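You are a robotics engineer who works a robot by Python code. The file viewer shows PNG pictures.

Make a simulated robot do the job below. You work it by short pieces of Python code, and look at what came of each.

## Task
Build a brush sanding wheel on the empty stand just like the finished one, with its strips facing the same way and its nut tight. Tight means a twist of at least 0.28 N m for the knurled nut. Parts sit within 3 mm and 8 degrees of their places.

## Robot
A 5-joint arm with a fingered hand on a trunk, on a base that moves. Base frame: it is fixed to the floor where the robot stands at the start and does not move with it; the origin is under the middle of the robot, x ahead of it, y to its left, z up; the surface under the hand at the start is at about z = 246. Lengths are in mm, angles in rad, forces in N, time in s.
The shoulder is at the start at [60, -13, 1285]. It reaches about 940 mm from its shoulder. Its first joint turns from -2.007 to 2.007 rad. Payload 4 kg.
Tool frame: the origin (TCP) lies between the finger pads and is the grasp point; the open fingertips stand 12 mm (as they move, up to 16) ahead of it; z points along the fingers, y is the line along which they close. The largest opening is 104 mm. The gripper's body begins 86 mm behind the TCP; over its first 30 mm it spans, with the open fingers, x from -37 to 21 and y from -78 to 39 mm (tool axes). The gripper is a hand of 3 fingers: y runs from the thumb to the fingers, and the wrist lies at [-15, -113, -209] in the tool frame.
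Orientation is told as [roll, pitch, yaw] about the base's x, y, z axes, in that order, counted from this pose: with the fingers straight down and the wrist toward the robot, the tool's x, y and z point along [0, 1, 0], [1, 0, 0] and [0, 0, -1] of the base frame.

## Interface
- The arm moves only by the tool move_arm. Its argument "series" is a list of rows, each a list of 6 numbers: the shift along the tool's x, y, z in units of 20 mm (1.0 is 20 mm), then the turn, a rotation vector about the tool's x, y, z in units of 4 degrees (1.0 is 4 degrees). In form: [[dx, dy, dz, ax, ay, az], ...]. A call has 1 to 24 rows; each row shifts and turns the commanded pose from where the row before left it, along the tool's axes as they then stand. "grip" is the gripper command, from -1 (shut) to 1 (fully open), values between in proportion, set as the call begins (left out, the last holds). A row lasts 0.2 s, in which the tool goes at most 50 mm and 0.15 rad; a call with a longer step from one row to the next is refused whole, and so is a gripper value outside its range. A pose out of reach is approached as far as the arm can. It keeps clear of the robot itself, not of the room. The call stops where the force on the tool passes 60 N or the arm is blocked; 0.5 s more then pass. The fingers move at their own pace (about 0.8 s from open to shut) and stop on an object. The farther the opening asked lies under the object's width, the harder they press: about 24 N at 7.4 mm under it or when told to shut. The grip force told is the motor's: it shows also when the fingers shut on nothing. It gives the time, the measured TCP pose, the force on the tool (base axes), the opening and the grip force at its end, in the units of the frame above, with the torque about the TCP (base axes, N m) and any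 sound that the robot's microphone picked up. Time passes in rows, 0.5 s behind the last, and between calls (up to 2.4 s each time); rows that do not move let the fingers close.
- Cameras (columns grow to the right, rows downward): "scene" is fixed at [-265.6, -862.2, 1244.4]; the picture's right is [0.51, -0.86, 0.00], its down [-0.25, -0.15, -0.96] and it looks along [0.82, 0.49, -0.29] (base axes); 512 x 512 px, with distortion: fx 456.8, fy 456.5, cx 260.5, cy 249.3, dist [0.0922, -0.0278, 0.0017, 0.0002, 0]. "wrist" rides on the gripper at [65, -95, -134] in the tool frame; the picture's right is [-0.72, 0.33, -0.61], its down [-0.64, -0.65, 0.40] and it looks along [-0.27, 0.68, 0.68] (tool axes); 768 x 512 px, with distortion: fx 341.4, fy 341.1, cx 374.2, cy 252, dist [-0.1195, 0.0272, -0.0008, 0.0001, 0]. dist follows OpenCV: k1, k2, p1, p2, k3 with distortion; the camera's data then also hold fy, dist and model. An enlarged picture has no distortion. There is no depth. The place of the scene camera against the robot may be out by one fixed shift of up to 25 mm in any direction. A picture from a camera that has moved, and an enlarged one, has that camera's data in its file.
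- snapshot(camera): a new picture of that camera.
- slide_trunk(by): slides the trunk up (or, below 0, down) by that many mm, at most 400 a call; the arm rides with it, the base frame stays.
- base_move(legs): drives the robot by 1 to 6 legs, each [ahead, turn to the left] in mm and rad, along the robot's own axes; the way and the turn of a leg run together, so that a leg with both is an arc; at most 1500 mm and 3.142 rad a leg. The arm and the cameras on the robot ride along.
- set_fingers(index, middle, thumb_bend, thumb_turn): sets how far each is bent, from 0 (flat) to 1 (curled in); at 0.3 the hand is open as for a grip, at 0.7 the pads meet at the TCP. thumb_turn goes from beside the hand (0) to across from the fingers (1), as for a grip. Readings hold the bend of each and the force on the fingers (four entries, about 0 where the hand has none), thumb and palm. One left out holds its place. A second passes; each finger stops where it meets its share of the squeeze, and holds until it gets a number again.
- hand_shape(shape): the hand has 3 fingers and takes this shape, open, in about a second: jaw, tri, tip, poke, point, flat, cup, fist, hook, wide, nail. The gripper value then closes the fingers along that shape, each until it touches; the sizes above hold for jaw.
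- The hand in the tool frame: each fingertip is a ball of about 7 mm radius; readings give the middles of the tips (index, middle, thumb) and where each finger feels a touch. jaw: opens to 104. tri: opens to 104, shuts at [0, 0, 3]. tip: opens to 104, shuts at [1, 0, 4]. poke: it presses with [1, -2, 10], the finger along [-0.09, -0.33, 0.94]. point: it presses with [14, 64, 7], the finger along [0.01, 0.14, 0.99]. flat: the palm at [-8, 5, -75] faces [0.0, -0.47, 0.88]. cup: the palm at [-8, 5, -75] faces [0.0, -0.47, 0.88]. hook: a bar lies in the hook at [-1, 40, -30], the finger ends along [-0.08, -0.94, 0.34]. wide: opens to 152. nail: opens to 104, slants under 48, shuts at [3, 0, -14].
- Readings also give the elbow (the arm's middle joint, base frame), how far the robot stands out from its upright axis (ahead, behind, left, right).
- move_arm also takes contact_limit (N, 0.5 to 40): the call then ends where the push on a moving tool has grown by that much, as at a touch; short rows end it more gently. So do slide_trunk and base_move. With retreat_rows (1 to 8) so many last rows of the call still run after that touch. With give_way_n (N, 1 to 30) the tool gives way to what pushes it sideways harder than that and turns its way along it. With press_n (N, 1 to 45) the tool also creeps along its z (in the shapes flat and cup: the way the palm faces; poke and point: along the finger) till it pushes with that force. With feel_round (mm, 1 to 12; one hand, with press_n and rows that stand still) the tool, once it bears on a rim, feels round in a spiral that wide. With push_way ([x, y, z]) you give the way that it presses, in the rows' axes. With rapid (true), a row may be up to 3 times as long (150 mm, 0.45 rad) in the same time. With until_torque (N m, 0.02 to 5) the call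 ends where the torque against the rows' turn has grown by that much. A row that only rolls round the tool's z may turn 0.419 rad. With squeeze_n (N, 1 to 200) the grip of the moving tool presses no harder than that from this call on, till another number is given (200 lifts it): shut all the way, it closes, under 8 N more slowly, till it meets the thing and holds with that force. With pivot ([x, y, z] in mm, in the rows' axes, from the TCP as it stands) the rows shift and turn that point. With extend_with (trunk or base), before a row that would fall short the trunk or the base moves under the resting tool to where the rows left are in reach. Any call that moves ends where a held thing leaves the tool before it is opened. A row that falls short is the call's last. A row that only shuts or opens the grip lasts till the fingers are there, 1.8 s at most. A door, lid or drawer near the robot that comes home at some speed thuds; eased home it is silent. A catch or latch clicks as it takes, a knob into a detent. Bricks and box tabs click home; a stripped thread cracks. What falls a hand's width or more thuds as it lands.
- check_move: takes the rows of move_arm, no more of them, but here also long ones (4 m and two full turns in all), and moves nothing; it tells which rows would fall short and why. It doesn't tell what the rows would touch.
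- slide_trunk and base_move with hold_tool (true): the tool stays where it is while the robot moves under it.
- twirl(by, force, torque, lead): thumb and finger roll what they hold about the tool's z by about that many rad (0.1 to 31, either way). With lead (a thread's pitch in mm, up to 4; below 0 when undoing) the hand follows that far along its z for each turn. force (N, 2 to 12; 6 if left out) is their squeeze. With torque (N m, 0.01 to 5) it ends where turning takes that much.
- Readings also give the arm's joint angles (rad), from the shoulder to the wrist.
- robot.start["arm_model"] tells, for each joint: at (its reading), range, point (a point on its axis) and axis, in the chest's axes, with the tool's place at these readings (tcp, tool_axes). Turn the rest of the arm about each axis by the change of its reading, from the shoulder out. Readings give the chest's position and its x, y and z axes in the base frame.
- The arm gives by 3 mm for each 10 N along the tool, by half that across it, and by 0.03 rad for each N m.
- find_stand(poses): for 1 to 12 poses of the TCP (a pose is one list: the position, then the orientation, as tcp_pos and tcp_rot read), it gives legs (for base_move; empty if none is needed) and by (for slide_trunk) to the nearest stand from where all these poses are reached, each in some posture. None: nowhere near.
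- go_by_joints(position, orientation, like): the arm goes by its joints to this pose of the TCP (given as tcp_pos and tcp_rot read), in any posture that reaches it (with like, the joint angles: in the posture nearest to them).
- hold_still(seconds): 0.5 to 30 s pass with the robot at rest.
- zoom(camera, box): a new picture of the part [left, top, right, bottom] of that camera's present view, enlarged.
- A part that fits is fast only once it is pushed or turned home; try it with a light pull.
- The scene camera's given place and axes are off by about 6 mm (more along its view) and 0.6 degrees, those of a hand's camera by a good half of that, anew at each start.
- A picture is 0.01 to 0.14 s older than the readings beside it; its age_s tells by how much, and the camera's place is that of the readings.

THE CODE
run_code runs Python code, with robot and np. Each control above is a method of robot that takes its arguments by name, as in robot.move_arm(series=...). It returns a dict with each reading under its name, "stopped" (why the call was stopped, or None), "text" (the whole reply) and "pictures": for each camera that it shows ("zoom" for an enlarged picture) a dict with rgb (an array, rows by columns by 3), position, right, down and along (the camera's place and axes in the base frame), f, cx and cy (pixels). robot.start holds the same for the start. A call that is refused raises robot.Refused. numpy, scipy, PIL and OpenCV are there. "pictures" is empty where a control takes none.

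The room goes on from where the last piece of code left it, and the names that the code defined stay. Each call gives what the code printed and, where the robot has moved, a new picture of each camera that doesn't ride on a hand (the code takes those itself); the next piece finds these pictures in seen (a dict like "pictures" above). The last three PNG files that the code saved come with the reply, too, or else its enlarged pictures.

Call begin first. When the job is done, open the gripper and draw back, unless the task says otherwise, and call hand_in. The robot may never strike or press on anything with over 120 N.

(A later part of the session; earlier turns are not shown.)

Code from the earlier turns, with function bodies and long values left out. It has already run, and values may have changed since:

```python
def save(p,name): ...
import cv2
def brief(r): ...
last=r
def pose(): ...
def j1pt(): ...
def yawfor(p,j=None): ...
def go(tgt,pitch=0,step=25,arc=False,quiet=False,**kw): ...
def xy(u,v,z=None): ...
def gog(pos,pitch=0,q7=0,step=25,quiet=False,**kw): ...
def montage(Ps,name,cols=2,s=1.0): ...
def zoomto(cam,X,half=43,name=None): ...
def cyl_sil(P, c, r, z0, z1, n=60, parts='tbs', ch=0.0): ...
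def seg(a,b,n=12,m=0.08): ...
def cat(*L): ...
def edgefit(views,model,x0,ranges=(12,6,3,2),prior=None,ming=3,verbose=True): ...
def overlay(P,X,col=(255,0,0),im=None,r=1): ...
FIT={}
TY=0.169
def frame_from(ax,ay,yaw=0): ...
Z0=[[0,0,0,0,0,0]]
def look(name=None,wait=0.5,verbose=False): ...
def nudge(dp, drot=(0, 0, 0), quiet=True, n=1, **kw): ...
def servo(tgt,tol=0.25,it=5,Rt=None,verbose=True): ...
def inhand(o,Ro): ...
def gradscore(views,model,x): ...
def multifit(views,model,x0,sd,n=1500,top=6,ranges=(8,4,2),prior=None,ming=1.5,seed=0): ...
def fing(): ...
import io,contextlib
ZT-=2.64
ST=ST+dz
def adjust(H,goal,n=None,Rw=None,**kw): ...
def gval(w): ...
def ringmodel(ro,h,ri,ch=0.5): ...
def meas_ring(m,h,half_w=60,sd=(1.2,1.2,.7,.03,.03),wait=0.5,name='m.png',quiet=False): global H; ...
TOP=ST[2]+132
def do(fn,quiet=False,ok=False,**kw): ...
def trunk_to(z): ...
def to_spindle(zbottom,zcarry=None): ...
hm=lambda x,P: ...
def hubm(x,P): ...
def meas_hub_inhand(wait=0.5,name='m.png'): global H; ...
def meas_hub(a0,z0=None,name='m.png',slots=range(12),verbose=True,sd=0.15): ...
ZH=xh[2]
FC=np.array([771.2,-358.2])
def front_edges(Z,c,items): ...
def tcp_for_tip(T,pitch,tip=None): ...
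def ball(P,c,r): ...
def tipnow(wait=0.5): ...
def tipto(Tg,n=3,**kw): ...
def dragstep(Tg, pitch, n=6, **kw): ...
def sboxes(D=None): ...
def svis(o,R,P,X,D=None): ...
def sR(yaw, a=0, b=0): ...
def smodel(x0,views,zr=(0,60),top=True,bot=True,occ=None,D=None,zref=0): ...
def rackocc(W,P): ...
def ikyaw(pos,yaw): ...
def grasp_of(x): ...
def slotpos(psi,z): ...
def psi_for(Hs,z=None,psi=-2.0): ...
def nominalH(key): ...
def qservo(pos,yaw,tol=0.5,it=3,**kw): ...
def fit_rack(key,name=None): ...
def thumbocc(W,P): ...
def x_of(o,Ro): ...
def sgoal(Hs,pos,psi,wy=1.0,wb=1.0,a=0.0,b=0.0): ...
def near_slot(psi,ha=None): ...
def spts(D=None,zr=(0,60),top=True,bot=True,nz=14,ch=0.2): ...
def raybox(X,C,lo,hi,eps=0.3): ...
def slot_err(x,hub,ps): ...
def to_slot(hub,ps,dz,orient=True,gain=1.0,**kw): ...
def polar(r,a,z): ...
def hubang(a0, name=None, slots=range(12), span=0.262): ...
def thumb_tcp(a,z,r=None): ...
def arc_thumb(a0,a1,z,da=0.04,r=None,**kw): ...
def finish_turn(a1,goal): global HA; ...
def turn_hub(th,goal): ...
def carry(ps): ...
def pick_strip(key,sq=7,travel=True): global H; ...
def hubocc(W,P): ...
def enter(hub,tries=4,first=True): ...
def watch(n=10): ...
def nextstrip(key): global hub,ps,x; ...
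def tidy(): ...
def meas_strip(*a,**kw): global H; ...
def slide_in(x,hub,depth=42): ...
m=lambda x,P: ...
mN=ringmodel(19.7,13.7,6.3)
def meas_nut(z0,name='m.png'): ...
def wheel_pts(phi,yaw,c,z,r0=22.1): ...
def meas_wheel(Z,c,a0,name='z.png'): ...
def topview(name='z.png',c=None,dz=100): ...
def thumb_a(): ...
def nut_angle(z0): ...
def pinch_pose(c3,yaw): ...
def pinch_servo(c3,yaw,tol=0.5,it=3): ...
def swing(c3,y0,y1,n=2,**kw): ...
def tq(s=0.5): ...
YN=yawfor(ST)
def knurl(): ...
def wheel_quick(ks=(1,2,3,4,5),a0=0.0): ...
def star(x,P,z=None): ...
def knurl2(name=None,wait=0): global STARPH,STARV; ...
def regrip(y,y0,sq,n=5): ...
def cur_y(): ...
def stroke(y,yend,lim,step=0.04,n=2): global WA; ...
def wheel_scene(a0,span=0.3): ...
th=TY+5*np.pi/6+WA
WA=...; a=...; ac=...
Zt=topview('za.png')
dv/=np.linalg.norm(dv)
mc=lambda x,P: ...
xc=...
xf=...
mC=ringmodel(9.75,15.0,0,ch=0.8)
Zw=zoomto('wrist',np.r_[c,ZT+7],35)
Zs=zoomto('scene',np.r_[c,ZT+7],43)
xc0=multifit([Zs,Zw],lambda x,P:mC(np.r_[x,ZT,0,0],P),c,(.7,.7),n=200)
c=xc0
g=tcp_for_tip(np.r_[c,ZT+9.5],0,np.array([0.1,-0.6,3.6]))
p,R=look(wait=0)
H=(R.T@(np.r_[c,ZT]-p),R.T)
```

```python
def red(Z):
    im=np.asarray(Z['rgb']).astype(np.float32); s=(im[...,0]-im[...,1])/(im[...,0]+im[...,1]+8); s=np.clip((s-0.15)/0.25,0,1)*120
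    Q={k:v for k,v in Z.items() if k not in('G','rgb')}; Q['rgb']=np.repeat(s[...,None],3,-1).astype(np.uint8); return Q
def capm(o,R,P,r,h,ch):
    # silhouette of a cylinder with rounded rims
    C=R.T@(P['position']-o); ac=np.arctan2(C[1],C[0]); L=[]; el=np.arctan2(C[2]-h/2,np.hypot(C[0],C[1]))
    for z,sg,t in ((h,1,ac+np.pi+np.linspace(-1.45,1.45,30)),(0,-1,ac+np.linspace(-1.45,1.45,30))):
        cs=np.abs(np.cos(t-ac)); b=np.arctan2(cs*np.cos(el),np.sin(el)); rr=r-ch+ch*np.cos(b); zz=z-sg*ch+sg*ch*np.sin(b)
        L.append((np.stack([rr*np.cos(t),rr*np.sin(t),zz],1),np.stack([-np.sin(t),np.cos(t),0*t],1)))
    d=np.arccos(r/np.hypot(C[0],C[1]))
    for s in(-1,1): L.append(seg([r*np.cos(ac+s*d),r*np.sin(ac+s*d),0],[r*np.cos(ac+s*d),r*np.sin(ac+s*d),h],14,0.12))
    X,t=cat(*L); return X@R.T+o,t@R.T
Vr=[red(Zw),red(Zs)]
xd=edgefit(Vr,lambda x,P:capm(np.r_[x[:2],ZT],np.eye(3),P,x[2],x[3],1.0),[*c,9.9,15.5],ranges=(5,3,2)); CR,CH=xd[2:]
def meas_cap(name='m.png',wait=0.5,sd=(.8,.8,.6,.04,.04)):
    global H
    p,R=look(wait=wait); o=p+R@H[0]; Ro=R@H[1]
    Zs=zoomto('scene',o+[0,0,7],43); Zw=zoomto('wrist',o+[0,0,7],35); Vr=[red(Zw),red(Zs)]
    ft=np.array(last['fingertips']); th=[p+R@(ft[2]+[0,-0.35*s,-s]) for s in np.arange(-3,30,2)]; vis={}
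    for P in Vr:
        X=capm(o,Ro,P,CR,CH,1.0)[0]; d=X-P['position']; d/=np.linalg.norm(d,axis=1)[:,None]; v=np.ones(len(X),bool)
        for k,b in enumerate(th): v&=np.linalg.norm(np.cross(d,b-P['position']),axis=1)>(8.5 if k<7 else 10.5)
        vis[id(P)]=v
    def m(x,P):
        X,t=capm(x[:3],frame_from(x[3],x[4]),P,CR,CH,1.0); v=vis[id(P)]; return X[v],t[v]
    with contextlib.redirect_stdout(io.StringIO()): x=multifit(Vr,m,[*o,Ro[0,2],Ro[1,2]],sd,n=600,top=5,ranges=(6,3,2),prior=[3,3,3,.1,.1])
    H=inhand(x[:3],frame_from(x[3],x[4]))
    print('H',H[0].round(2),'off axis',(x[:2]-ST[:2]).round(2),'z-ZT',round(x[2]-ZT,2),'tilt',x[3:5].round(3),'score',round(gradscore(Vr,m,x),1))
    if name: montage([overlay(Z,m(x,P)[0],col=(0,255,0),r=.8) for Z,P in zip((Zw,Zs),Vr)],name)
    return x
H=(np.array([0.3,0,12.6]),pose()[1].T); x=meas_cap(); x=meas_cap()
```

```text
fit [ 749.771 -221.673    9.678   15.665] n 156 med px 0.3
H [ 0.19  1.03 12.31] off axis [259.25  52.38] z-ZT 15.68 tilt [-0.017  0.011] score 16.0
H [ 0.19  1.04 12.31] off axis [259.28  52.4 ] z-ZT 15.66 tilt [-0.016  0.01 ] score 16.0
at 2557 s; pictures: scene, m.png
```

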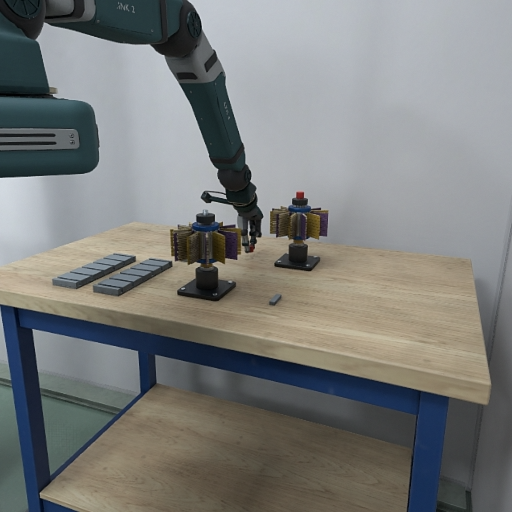

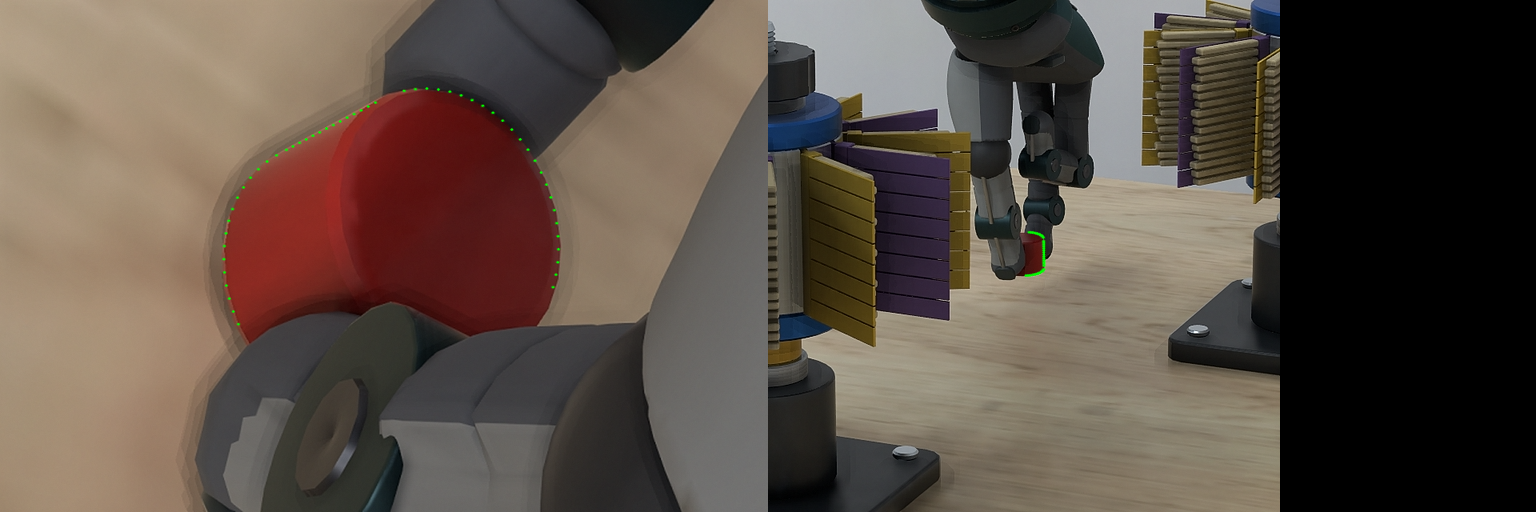

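```python
to_spindle(TOP+7,zcarry=TOP+45)
x=meas_cap()
adjust(H,np.r_[ST[:2],TOP+3],contact_limit=2,ok=True)
for i in range(6):
    x=meas_cap(); e=np.r_[ST[:2],TOP+2]-x[:3]
    if np.abs(e[:2]).max()<0.35: break
    nudge(e*[0.65,0.65,0.7],n=2,contact_limit=2,ok=True)
fing()
```

```text
16.6 [[0.0, 15.1, 3.8], [-9.2, -1.8, -57.1], [0.4, -15.2, 3.1]] [5.2, 0.0, 0.0, 0.0, 5.3, 0.0] [[0.2, 9.7, 4.0], None, [0.2, -11.2, 2.8]] None
H [ 0.3   0.69 12.18] off axis [ 1.05 -0.38] z-ZT 190.34 tilt [ 0.033 -0.011] score 15.0
H [ 0.37  0.37 12.05] off axis [-0.32 -0.51] z-ZT 184.67 tilt [ 0.023 -0.005] score 15.1
H [-0.13  0.45 12.29] off axis [-0.09 -0.82] z-ZT 184.34 tilt [ 0.007 -0.021] score 15.6
H [ 0.53  0.37 12.14] off axis [0.05 0.18] z-ZT 184.24 tilt [ 0.011 -0.03 ] score 15.1
    16.0 [[0.0, 15.1, 3.8], [-9.2, -1.8, -57.1], [-0.5, -16.0, 3.0]] [5.1, 0.0, 0.1, 0.0, 5.2, 0.0] [[0.5, 10.0, 4.6], None, [0.1, -10.0, 3.5]] [0.45, -0.54, 0.18]
at 2570 s; pictures: scene, m.png
```

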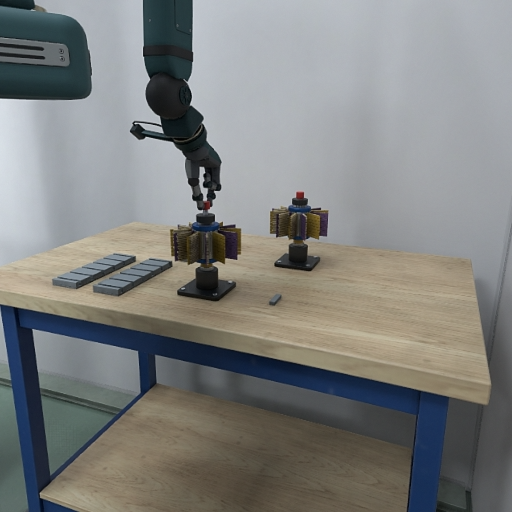

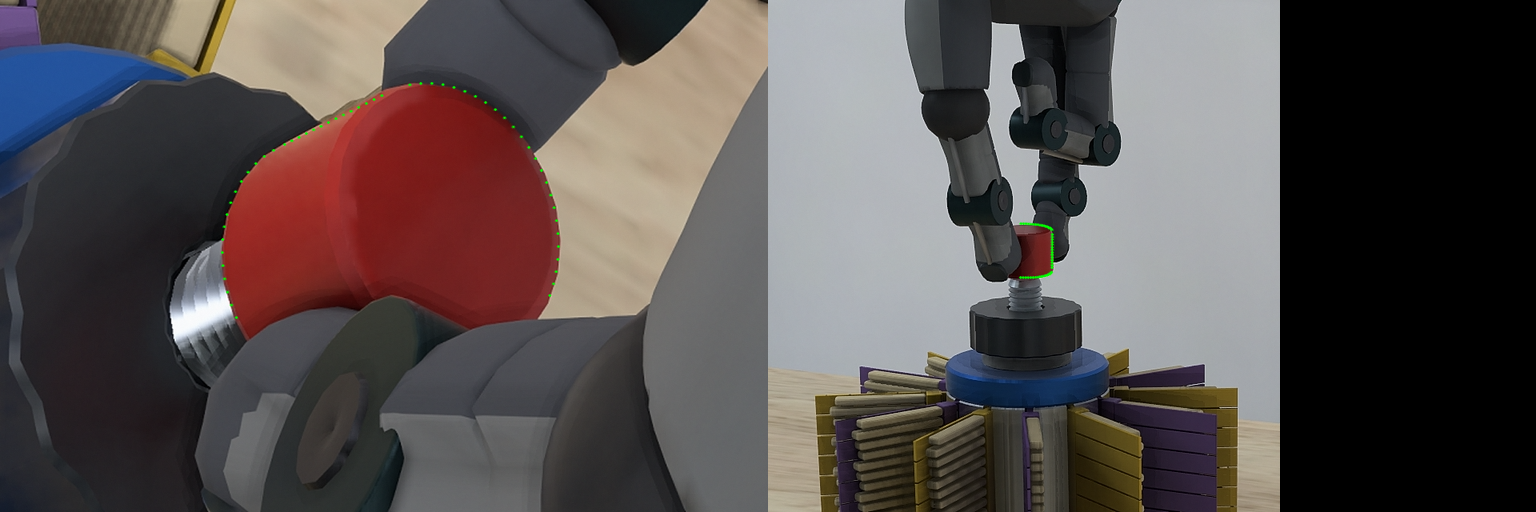

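```python
r=nudge([0,0,-11],n=12,contact_limit=2.5,ok=True); brief(r)
x=meas_cap(); fing()
```

```text
t 2573.1 stop None pos [492.7, -273.5, 1036.6] rot [0.002, -0.023, 0.042] F [0.4, -0.9, 2.4] M [0.03, 0.0, 0.02] w 16.1 gf 5.1 q [-0.492, 0.925, 0.0, 2.316, 0.0, -0.768, 0.002] base [25.8, -281.4, -0.447]
H [ 0.39  0.76 11.77] off axis [0.41 0.8 ] z-ZT 174.12 tilt [-0.028 -0.011] score 14.5
    16.0 [[0.0, 15.1, 3.8], [-9.2, -1.8, -57.1], [-0.5, -16.0, 3.0]] [5.3, 0.0, 0.0, 0.1, 5.4, 0.1] [[0.5, 9.5, 3.9], None, [0.5, -10.3, 2.3]] [0.32, -0.71, 2.0]
at 2574 s; pictures: scene, m.png
```

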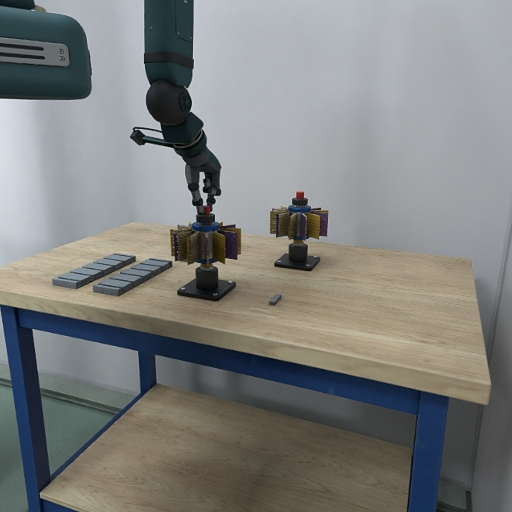

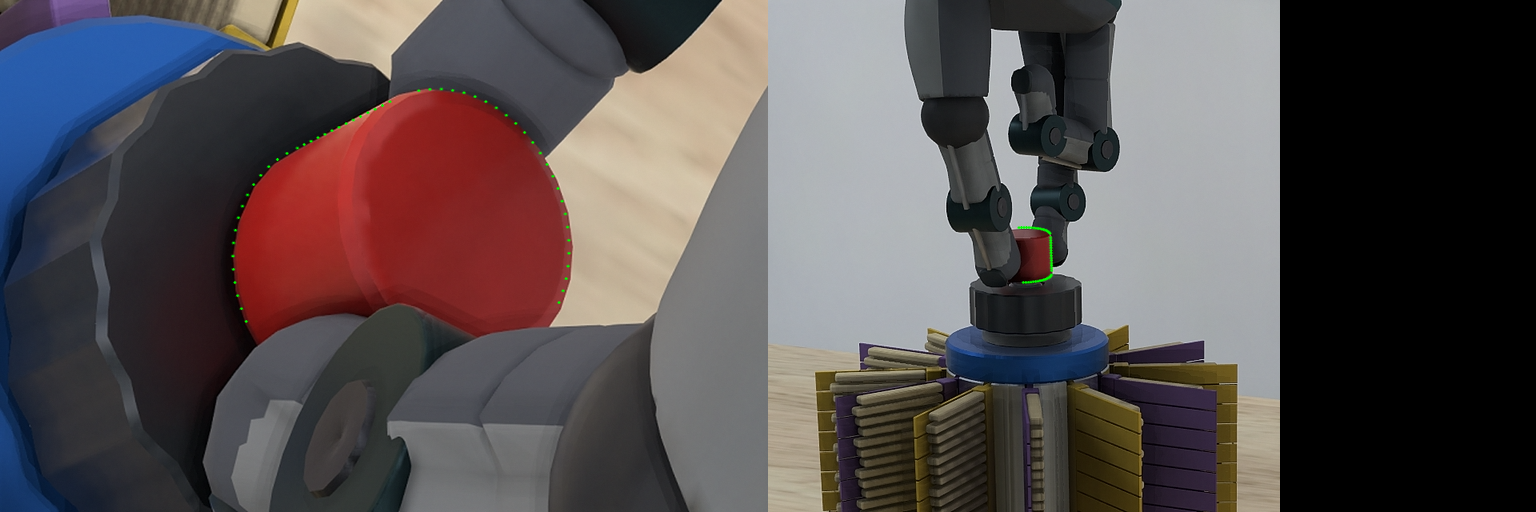

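```python
nudge([0,0,0.4])
do('move_arm',quiet=True,series=Z0*4,grip=gval(32),squeeze_n=200,ok=True)
nudge([0,0,20],n=5); nudge([0,0,35],n=3)
def cap_free(c,name=None):
    look(); o=np.r_[c[:2],ZT+174.2]; Zs=zoomto('scene',o+[0,0,7],43); Zw=zoomto('wrist',o+[0,0,7],35); Vr=[red(Zw),red(Zs)]
    m=lambda x,P:capm(x[:3],frame_from(x[3],x[4]),P,CR,CH,1.0)
    with contextlib.redirect_stdout(io.StringIO()): x=multifit(Vr,m,[*o,0,0],(.5,.5,.7,.03,.03),n=600,top=5,ranges=(6,3,2),prior=[3,3,3,.1,.1])
    print('cap off',(x[:2]-c[:2]).round(2),'bottom',round(x[2]-ZT,2),'tilt',x[3:].round(3))
    if name: montage([overlay(Z,m(x,P)[0],col=(0,255,0),r=.8) for Z,P in zip((Zw,Zs),Vr)],name)
    return x
xc1=cap_free(ST,'za.png')
do('hand_shape',quiet=True,shape='poke'); fing()
tip=np.array(last['fingertips'][0]); g=tcp_for_tip(np.r_[xc1[:2],ZT+190+6+8],0,tip)
go(g+[0,0,10],quiet=True,step=8); servo(g,tol=0.6,it=3,verbose=False)
r=nudge([0,0,-12],n=12,contact_limit=2,ok=True); T=tipnow(); print('touch',T-np.r_[ST[:2],ZT],last['mean force'])
for f in (6,12):
    r=do('move_arm',quiet=True,series=Z0*8,press_n=f,ok=True); T=tipnow(0); print(f,T-np.r_[ST[:2],ZT],last['contact_force'],last['finger forces'][0])
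Zs=zoomto('scene',np.r_[ST[:2],ZT+180],43); save(Zs,'zb.png')
nudge([0,0,25],n=5); nudge([0,0,25],n=3)
xc2=cap_free(ST,'m.png')
```

```text
cap off [-0.22  0.43] bottom 173.72 tilt [0.031 0.002]
    0.0 [[1.4, 6.6, 4.8], [-8.6, -3.3, -42.0], [11.6, 1.0, -38.1]] [0.0, 0.1, 0.0, 0.0, 0.0, 0.0] None None
EXTRA move_arm {'stopped in row 12': "the force on the tool changed by as much as was asked; the commanded pose now lies on the row's line, as far along as the tool got"}
touch [ -6.03    2.106 197.589] [0.09, 0.14, 0.32]
6 [ -7.678   1.88  197.048] [0.7, 0.2, 4.5] 4.4
12 [-15.143   0.971 186.446] [-2.1, 0.4, 1.5] 2.4
cap off [ 0.51 -0.57] bottom 173.76 tilt [0.026 0.   ]
at 2598 s; pictures: scene, za.png, zb.png, m.png
```

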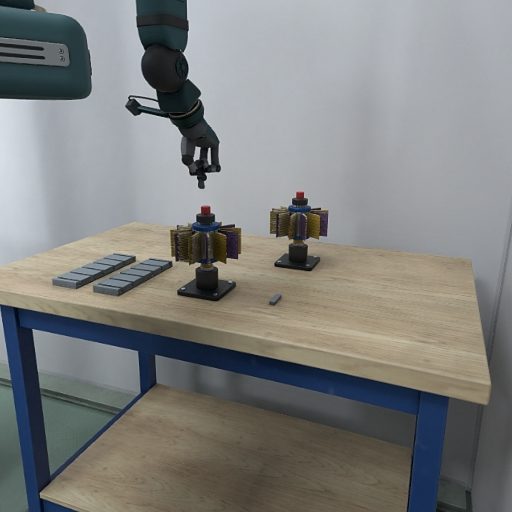

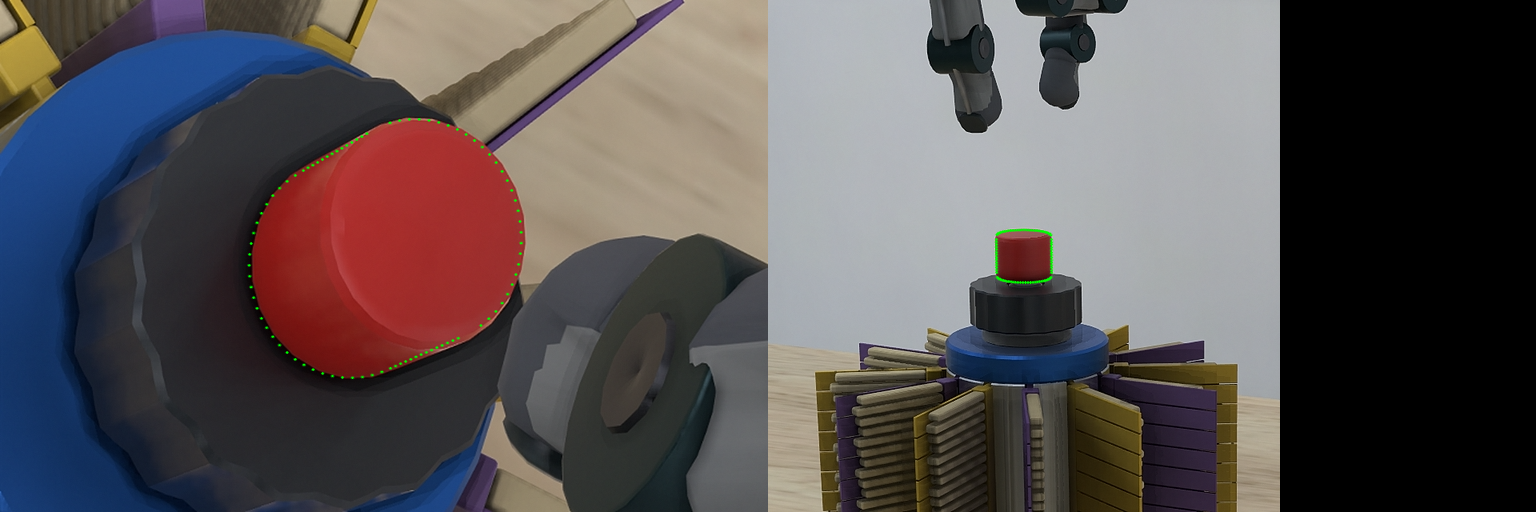

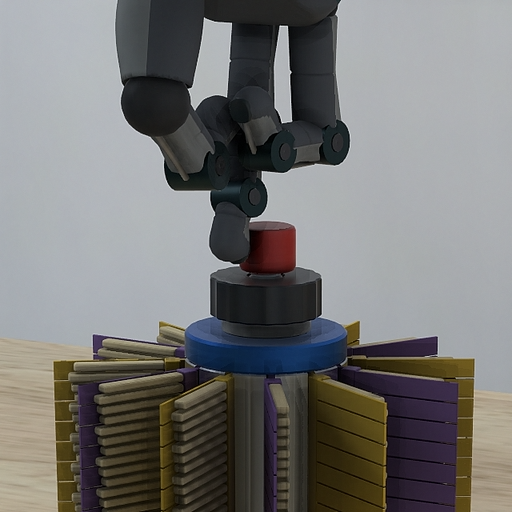

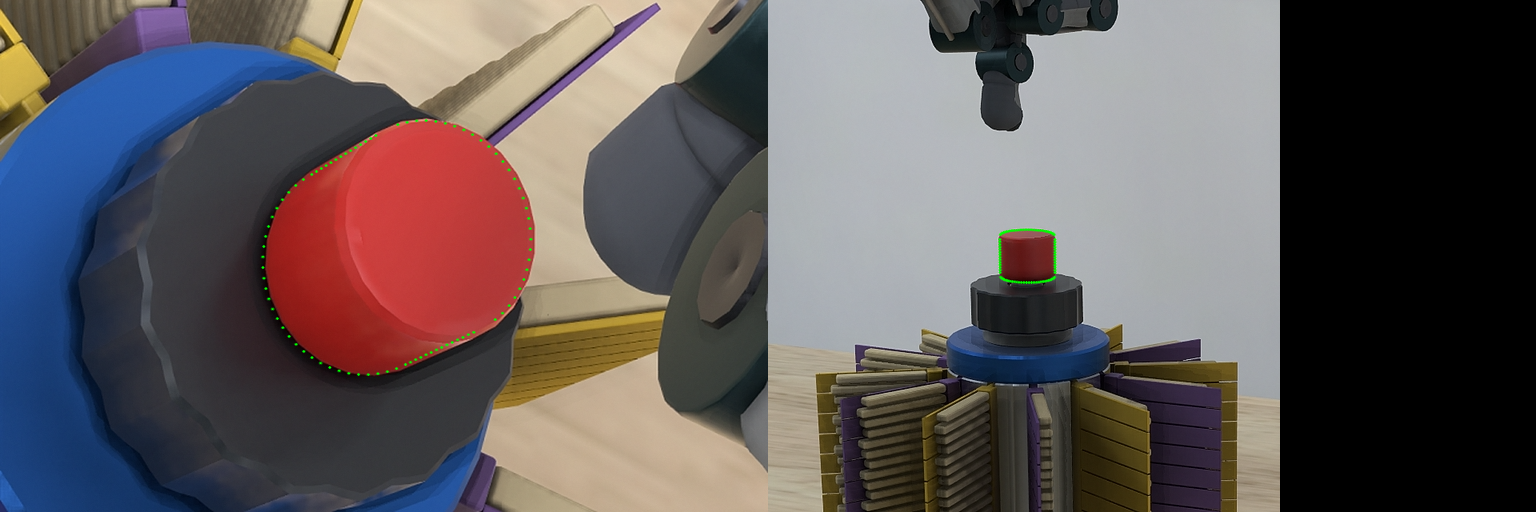

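```python
do('hand_shape',quiet=True,shape='tri')
Zt=topview('za.png'); o=meas_wheel(Zt,ST,TY,None)
yw=yawfor(FC); f=np.array([np.cos(yw),np.sin(yw)]); l=np.array([-f[1],f[0]])
go(np.r_[FC[:2]+0*f-35*l,ZT+245],quiet=True)
xcf=cap_free(FC,'m.png')
Zs=zoomto('scene',np.r_[ST[:2],ZT+105],48); Zf=zoomto('scene',np.r_[FC[:2],ZT+105],43); montage([Zs,Zf],'zb.png')
```

```text
slot [ 0.025 -0.009  0.012 -0.003  0.017  0.01   0.029  0.042  0.047  0.044  0.046  0.009] 
yaw  [ 0.045  0.043  0.051 -0.062  0.053  0.032  0.041  0.039  0.037  0.044  0.034  0.047] 
sc [7.6 7.8 7.9 8.  7.9 7.9 7.9 7.9 7.8 7.8 7.6 6.8]
median slot 0.021 yaw 0.042
cap off [-0.58  0.3 ] bottom 174.04 tilt [ 0.085 -0.01 ]
at 2604 s; pictures: scene, za.png, m.png, zb.png
```

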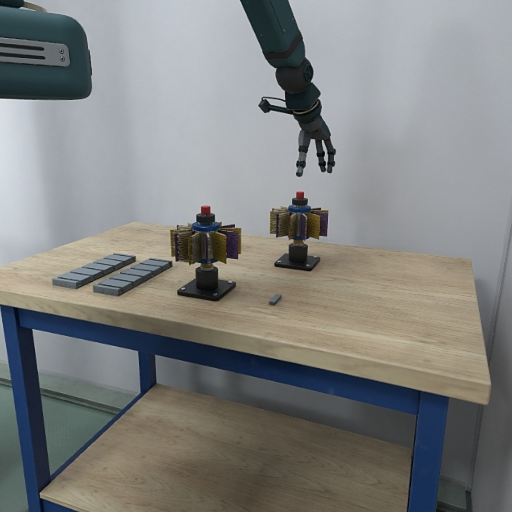

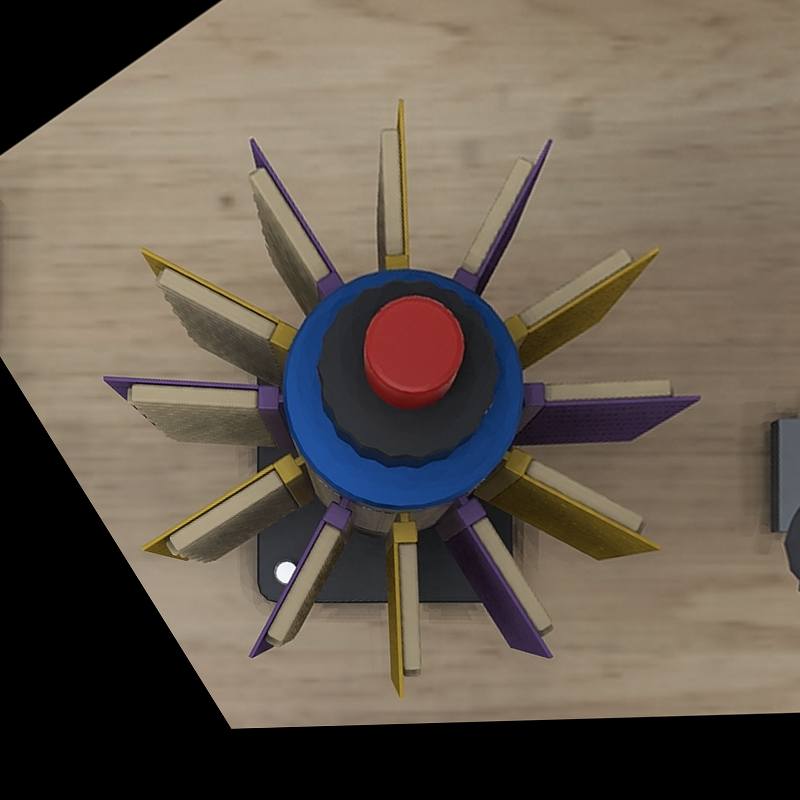

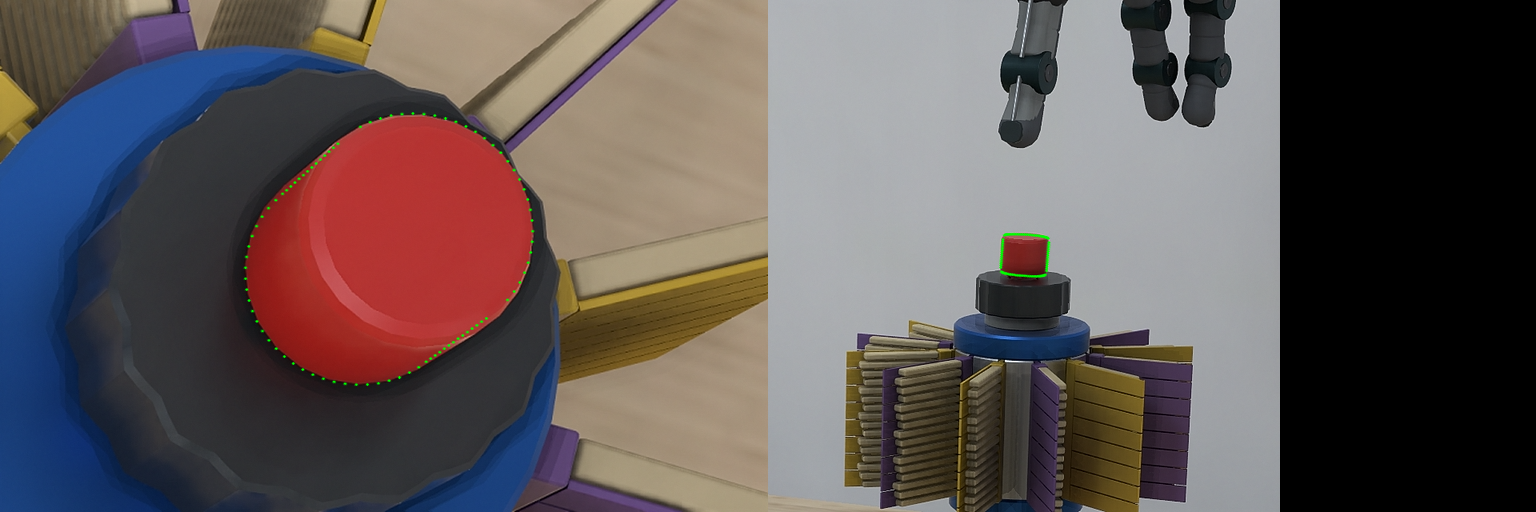

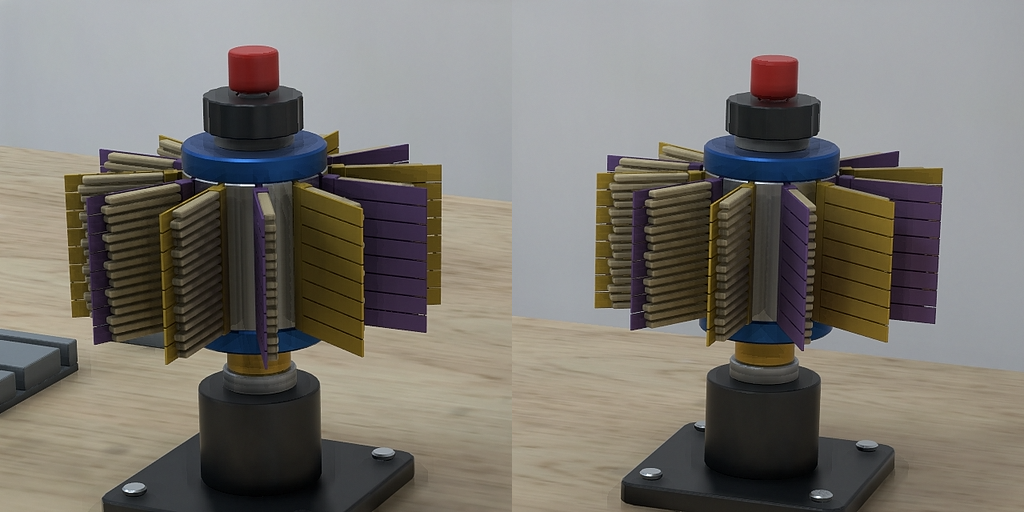

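```python
go(np.r_[ST[:2],ZT+250],quiet=True,grip=gval(52))
CN=np.r_[ST[:2]+[0.2,-0.2],ZT+164.8]
gog(CN+[0,0,48],0,0,quiet=True,step=10); pinch_servo(CN+[0,0,42],YN+0.15,tol=0.8); nudge([0,0,-42],n=12,contact_limit=3); y=YN+0.15; pinch_servo(CN,y); WA=0.035
print('free',knurl2(),wheel_quick(a0=WA,ks=(1,2,4))[0])
do('move_arm',quiet=True,series=Z0*8,grip=-1,squeeze_n=200); fing()
y,M=stroke(y,YN-0.15,0.33,step=0.04)
do('move_arm',quiet=True,series=Z0*4,grip=gval(50),squeeze_n=200,ok=True)
pinch_servo(CN,YN,tol=1.0); print('free',knurl2(),wheel_quick(a0=WA,ks=(1,2,4))[0]); 
nudge([0,0,45],n=9,contact_limit=3); nudge([0,0,25],n=3); xc2=cap_free(ST,'m.png')
```

```text
pinch err [-0.55  0.49  0.25] [-0.    -0.001  0.002]
pinch err [-0.41  0.12 -0.21] [-0.    -0.001  0.002]
free (8.7, 8.0, array([ 0.23, -0.  ])) 0.04
    29.9 [[9.2, 22.1, 3.7], [-9.9, 21.8, 4.2], [0.2, -24.9, 2.7]] [10.4, 10.4, 0.1, 0.1, 22.4, 0.0] [[7.0, 19.6, 4.2], [-8.0, 18.1, 3.4], [0.0, -20.6, 3.8]] [-0.31, -0.1, -0.07]
0.11 0.11 Mz [0.1  0.05] knurl (7.0, 7.2) wheel 0.01 F [-0.55, -0.04, 0.17] tips x [9.2, -9.9, 0.2] [10.5 10.5 22.4] 
0.07 0.08 Mz [0.14 0.07] knurl (6.3, 7.5) wheel -0.011 F [-0.39, 0.86, -0.08] tips x [9.2, -9.9, -1.1] [10.2 11.1 22.3] 
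0.03 0.04 Mz [0.15 0.17] knurl (6.1, 7.6) wheel -0.014 F [0.5, 2.31, -0.01] tips x [9.2, -9.0, -2.3] [11.9 12.1 22.3] 
-0.01 0.0 Mz [0.28 0.24] knurl (5.6, 7.4) wheel -0.019 F [-0.47, 1.62, 0.11] tips x [7.2, -9.0, -2.3] [11.4 12.  23.3] 
-0.05 -0.04 Mz [0.37 0.3 ] knurl (4.7, 7.4) wheel -0.034 F [0.85, -0.15, 0.11] tips x [9.0, -7.5, -1.4] [12.7 12.5 23. ] 
pinch err [ 0.13 -0.19  0.38] [-0.004 -0.002  0.003]
free (4.7, 7.9, array([-0.04,  0.06])) -0.032
cap off [ 0.06 -0.58] bottom 173.79 tilt [ 0.05  -0.008]
at 2633 s; pictures: scene, m.png
```

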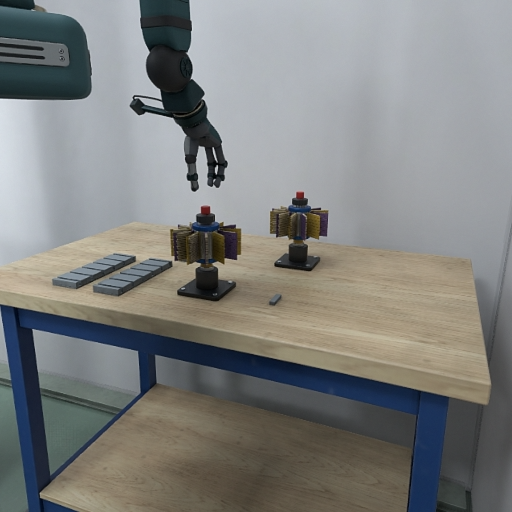

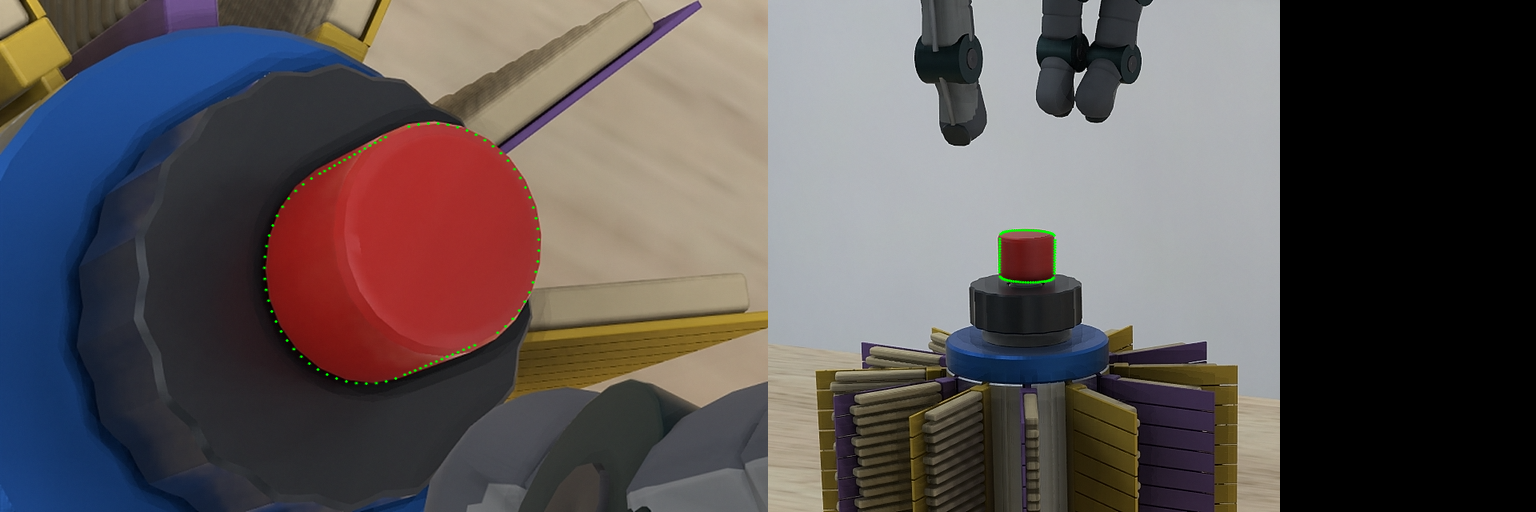

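```python
do('move_arm',quiet=True,series=Z0*3,grip=1); RP=64.
th=TY+np.pi/2-0.03; a=th-0.30
gog(thumb_tcp(a,ZH+70),0,0,step=12,quiet=True); gog(thumb_tcp(a,ZH+14),0,0,step=10,quiet=True)
servo(thumb_tcp(a,ZH+12),tol=0.6,it=3,verbose=False)
nudge([0,0,-18],n=8,contact_limit=2); a=thumb_a(); print(a)
a1=th-0.16
arc_thumb(a,a1,ZH-6,da=0.015,contact_limit=2,ok=True); print(thumb_a(),a1,last['finger forces'][4])
arc_thumb(a1,a1-0.08,ZH-6); nudge([0,0,30],n=5); nudge([0,0,55],n=4)
Zt=topview('za.png'); o=meas_wheel(Zt,ST,TY,None)
```

```text
1.4080401491821508
1.5562492716620797 1.5497963267948967 0.0
slot [-0.033 -0.054 -0.039 -0.052 -0.045 -0.051 -0.045 -0.037 -0.035 -0.03  -0.03  -0.047] 
yaw  [-0.017 -0.021 -0.009  0.01  -0.004 -0.03  -0.018 -0.021 -0.022 -0.022 -0.023 -0.02 ] 
sc [7.6 7.9 7.9 7.9 8.  8.  7.9 7.9 7.9 7.8 7.7 7.1]
median slot -0.042 yaw -0.02
at 2653 s; pictures: scene, za.png
```

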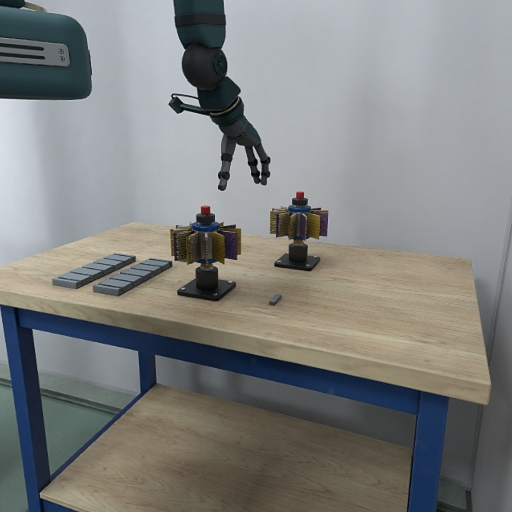

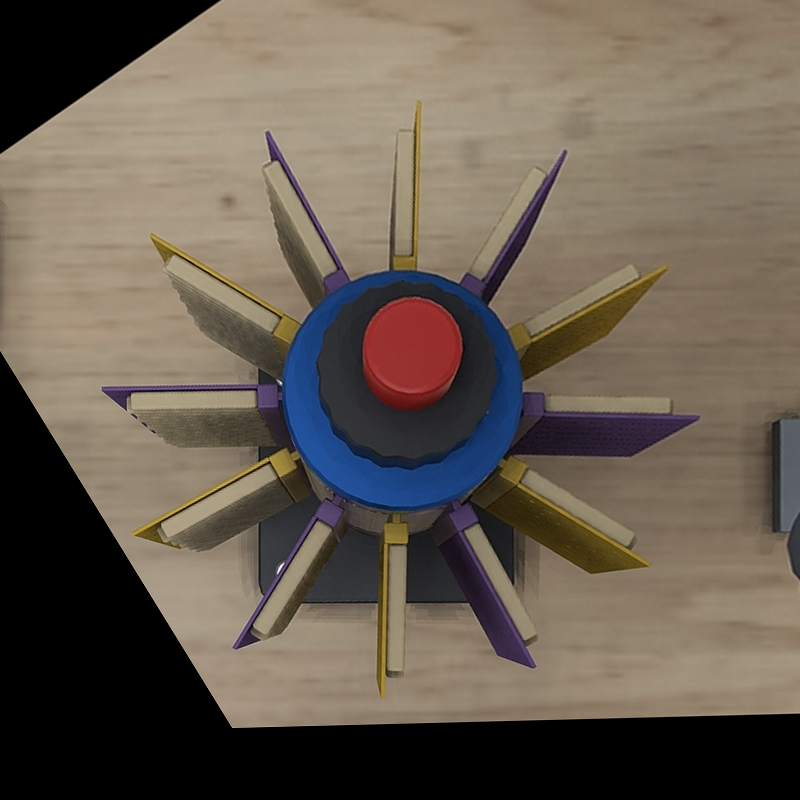

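```python
go(np.r_[pose()[0][:2],ZT+300],quiet=True,grip=1)
go(np.r_[xy(400,-560)[:2],ZT+310],arc=True,quiet=True)
do('hold_still',quiet=True,seconds=5); look('w.png')
Zs=zoomto('scene',np.r_[ST[:2],ZT+100],52); Zf=zoomto('scene',np.r_[FC[:2],ZT+100],43); montage([Zs,Zf],'zb.png')
S0=robot.start['pictures']['scene']['rgb']; S1=robot.snapshot(camera='scene')['pictures']['scene']['rgb']
montage([cv2.resize(np.asarray(s)[170:340,30:470],None,fx=3,fy=3,interpolation=cv2.INTER_CUBIC) for s in (S0,S1)],'za.png',cols=1)
for nm,c,Z in (('mine',ST,Zs),('finished',FC,Zf)):
    out=[]
    for lab,r_,z0,z1 in (('collar',14,50,58),('spacer',12.7,58,72),('upper flange',29,142.2,152.2),('nut',19.7,158,171.8),('cap',9.7,174,189.6)):
        m=lambda x,P:cyl_sil(P,c[:2],r_,ZT+z0+x[0],ZT+z1+x[0])
        ds=np.arange(-3,3.01,0.1); sc=[gradscore([Z],m,[d]) for d in ds]; out.append((lab,round(z0+ds[int(np.argmax(sc))],1)))
    print(nm,out)
print(last['text'])
```

```text
mine [('collar', np.float64(51.1)), ('spacer', np.float64(57.1)), ('upper flange', np.float64(141.0)), ('nut', np.float64(157.4)), ('cap', np.float64(174.1))]
finished [('collar', np.float64(51.6)), ('spacer', np.float64(57.2)), ('upper flange', np.float64(141.0)), ('nut', np.float64(158.1)), ('cap', np.float64(174.7))]
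time_s: 2660.7
tcp_pos: [488.7, -485.7, 1161.0]
tcp_rot: [-0.002, 0.001, -0.444]
contact_force: [0.6, 0.4, 0.1]
mean force: [0.12, -0.1, -0.06]
moment: [-0.02, -0.04, 0.0]
gripper_width: 104.0
gripper_force: 0.1
shape: tri
bend: [0.3, 0.3, 0.3, 0.97]
finger forces: [0.0, 0.1, 0.0, 0.0, 0.0, 0.0]
fingertips: [[8.7, 59.1, 2.9], [-8.2, 59.1, 3.6], [-0.1, -59.3, 1.9]]
joint angles: [-0.003, 0.52, 0.0, 2.344, 0.0, -0.367, -0.002]
elbow: [260.4, -391.8, 1698.8]
trunk travel left (down, up): [-938.0, 52.0]
robot x, y, heading: [25.8, -281.4, -0.447]
stands out: [584.0, 286.0, 326.0, 326.0]
chest position: [25.1, -279.3, 1424.9]
chest axes: [[0.9001, -0.4356, 0.0], [0.4356, 0.9001, -0.0001], [0.0001, 0.0001, 1.0]]
stops so far: 2
at 2661 s; pictures: scene, w.png, zb.png, za.png
```

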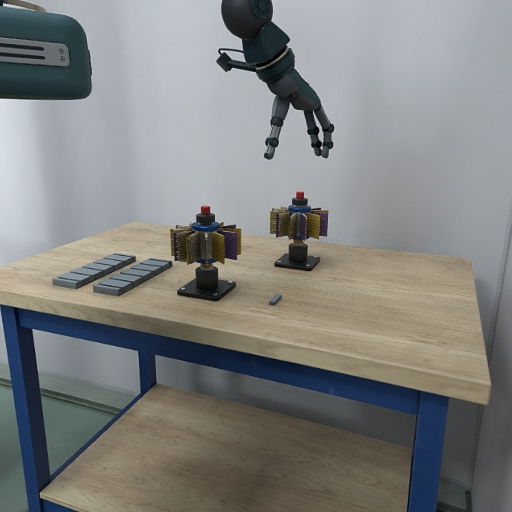

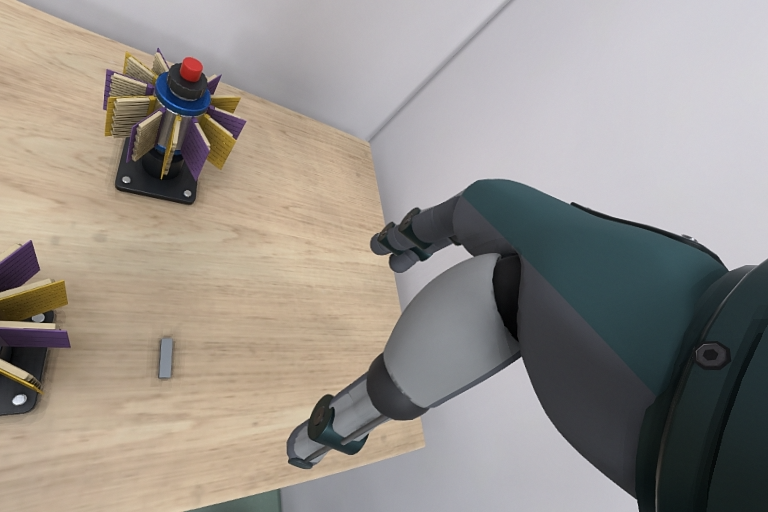

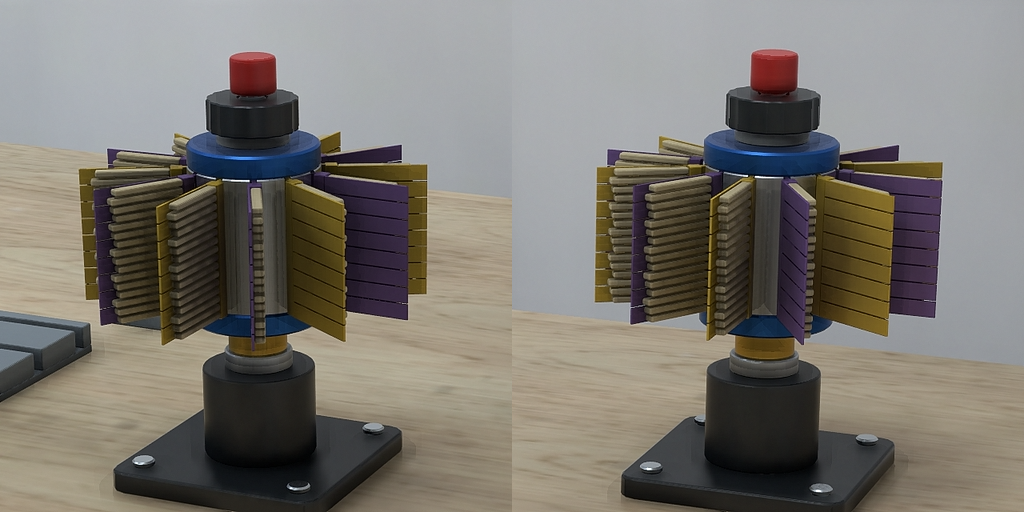

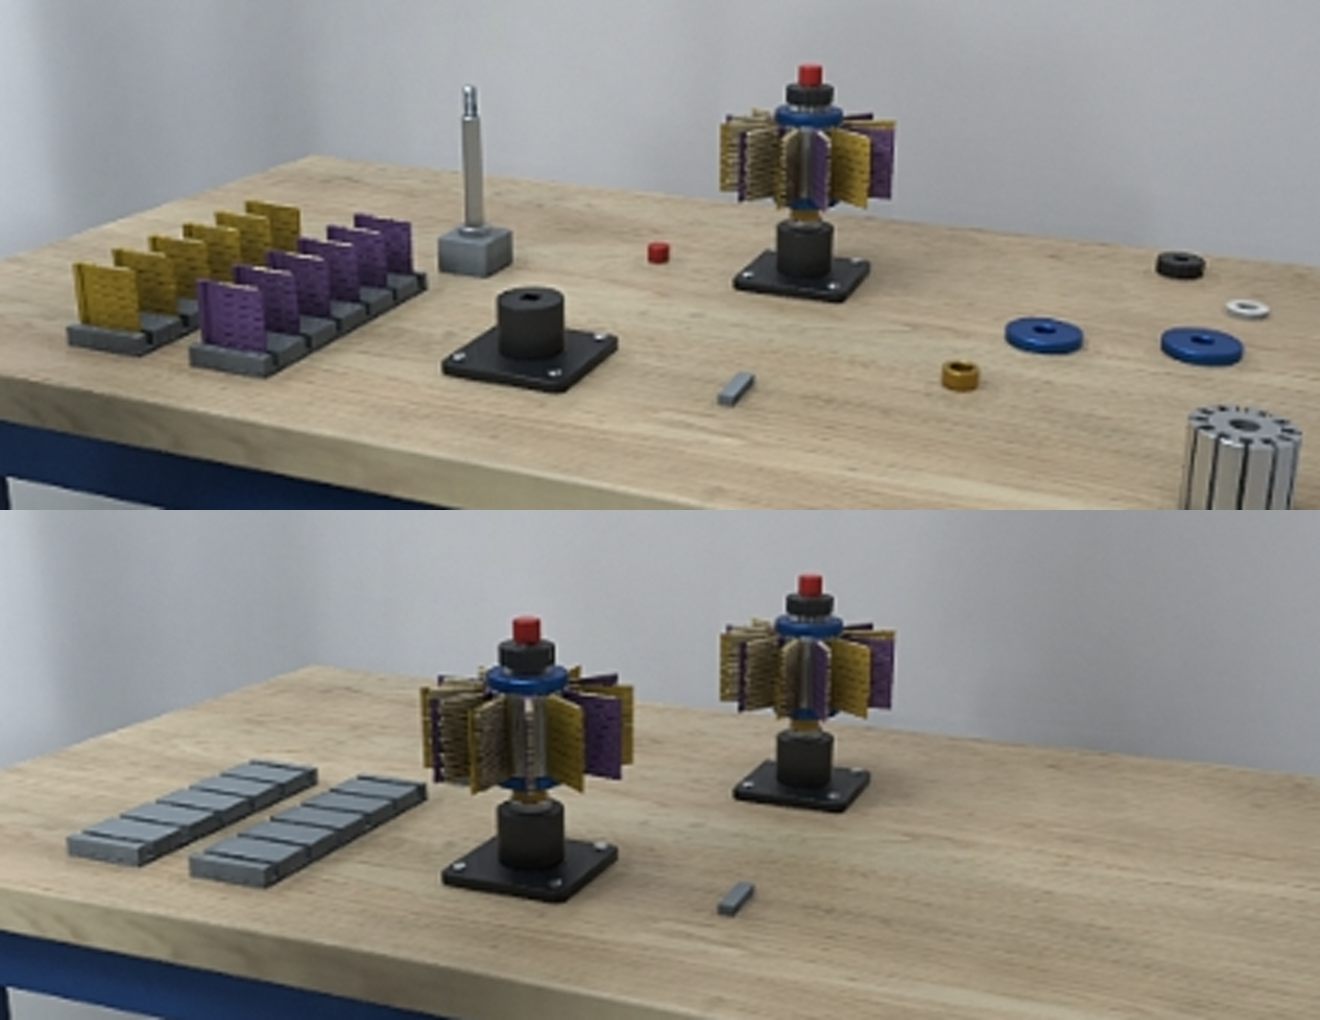

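Request:
hand_in()

```text
Handed in.
```

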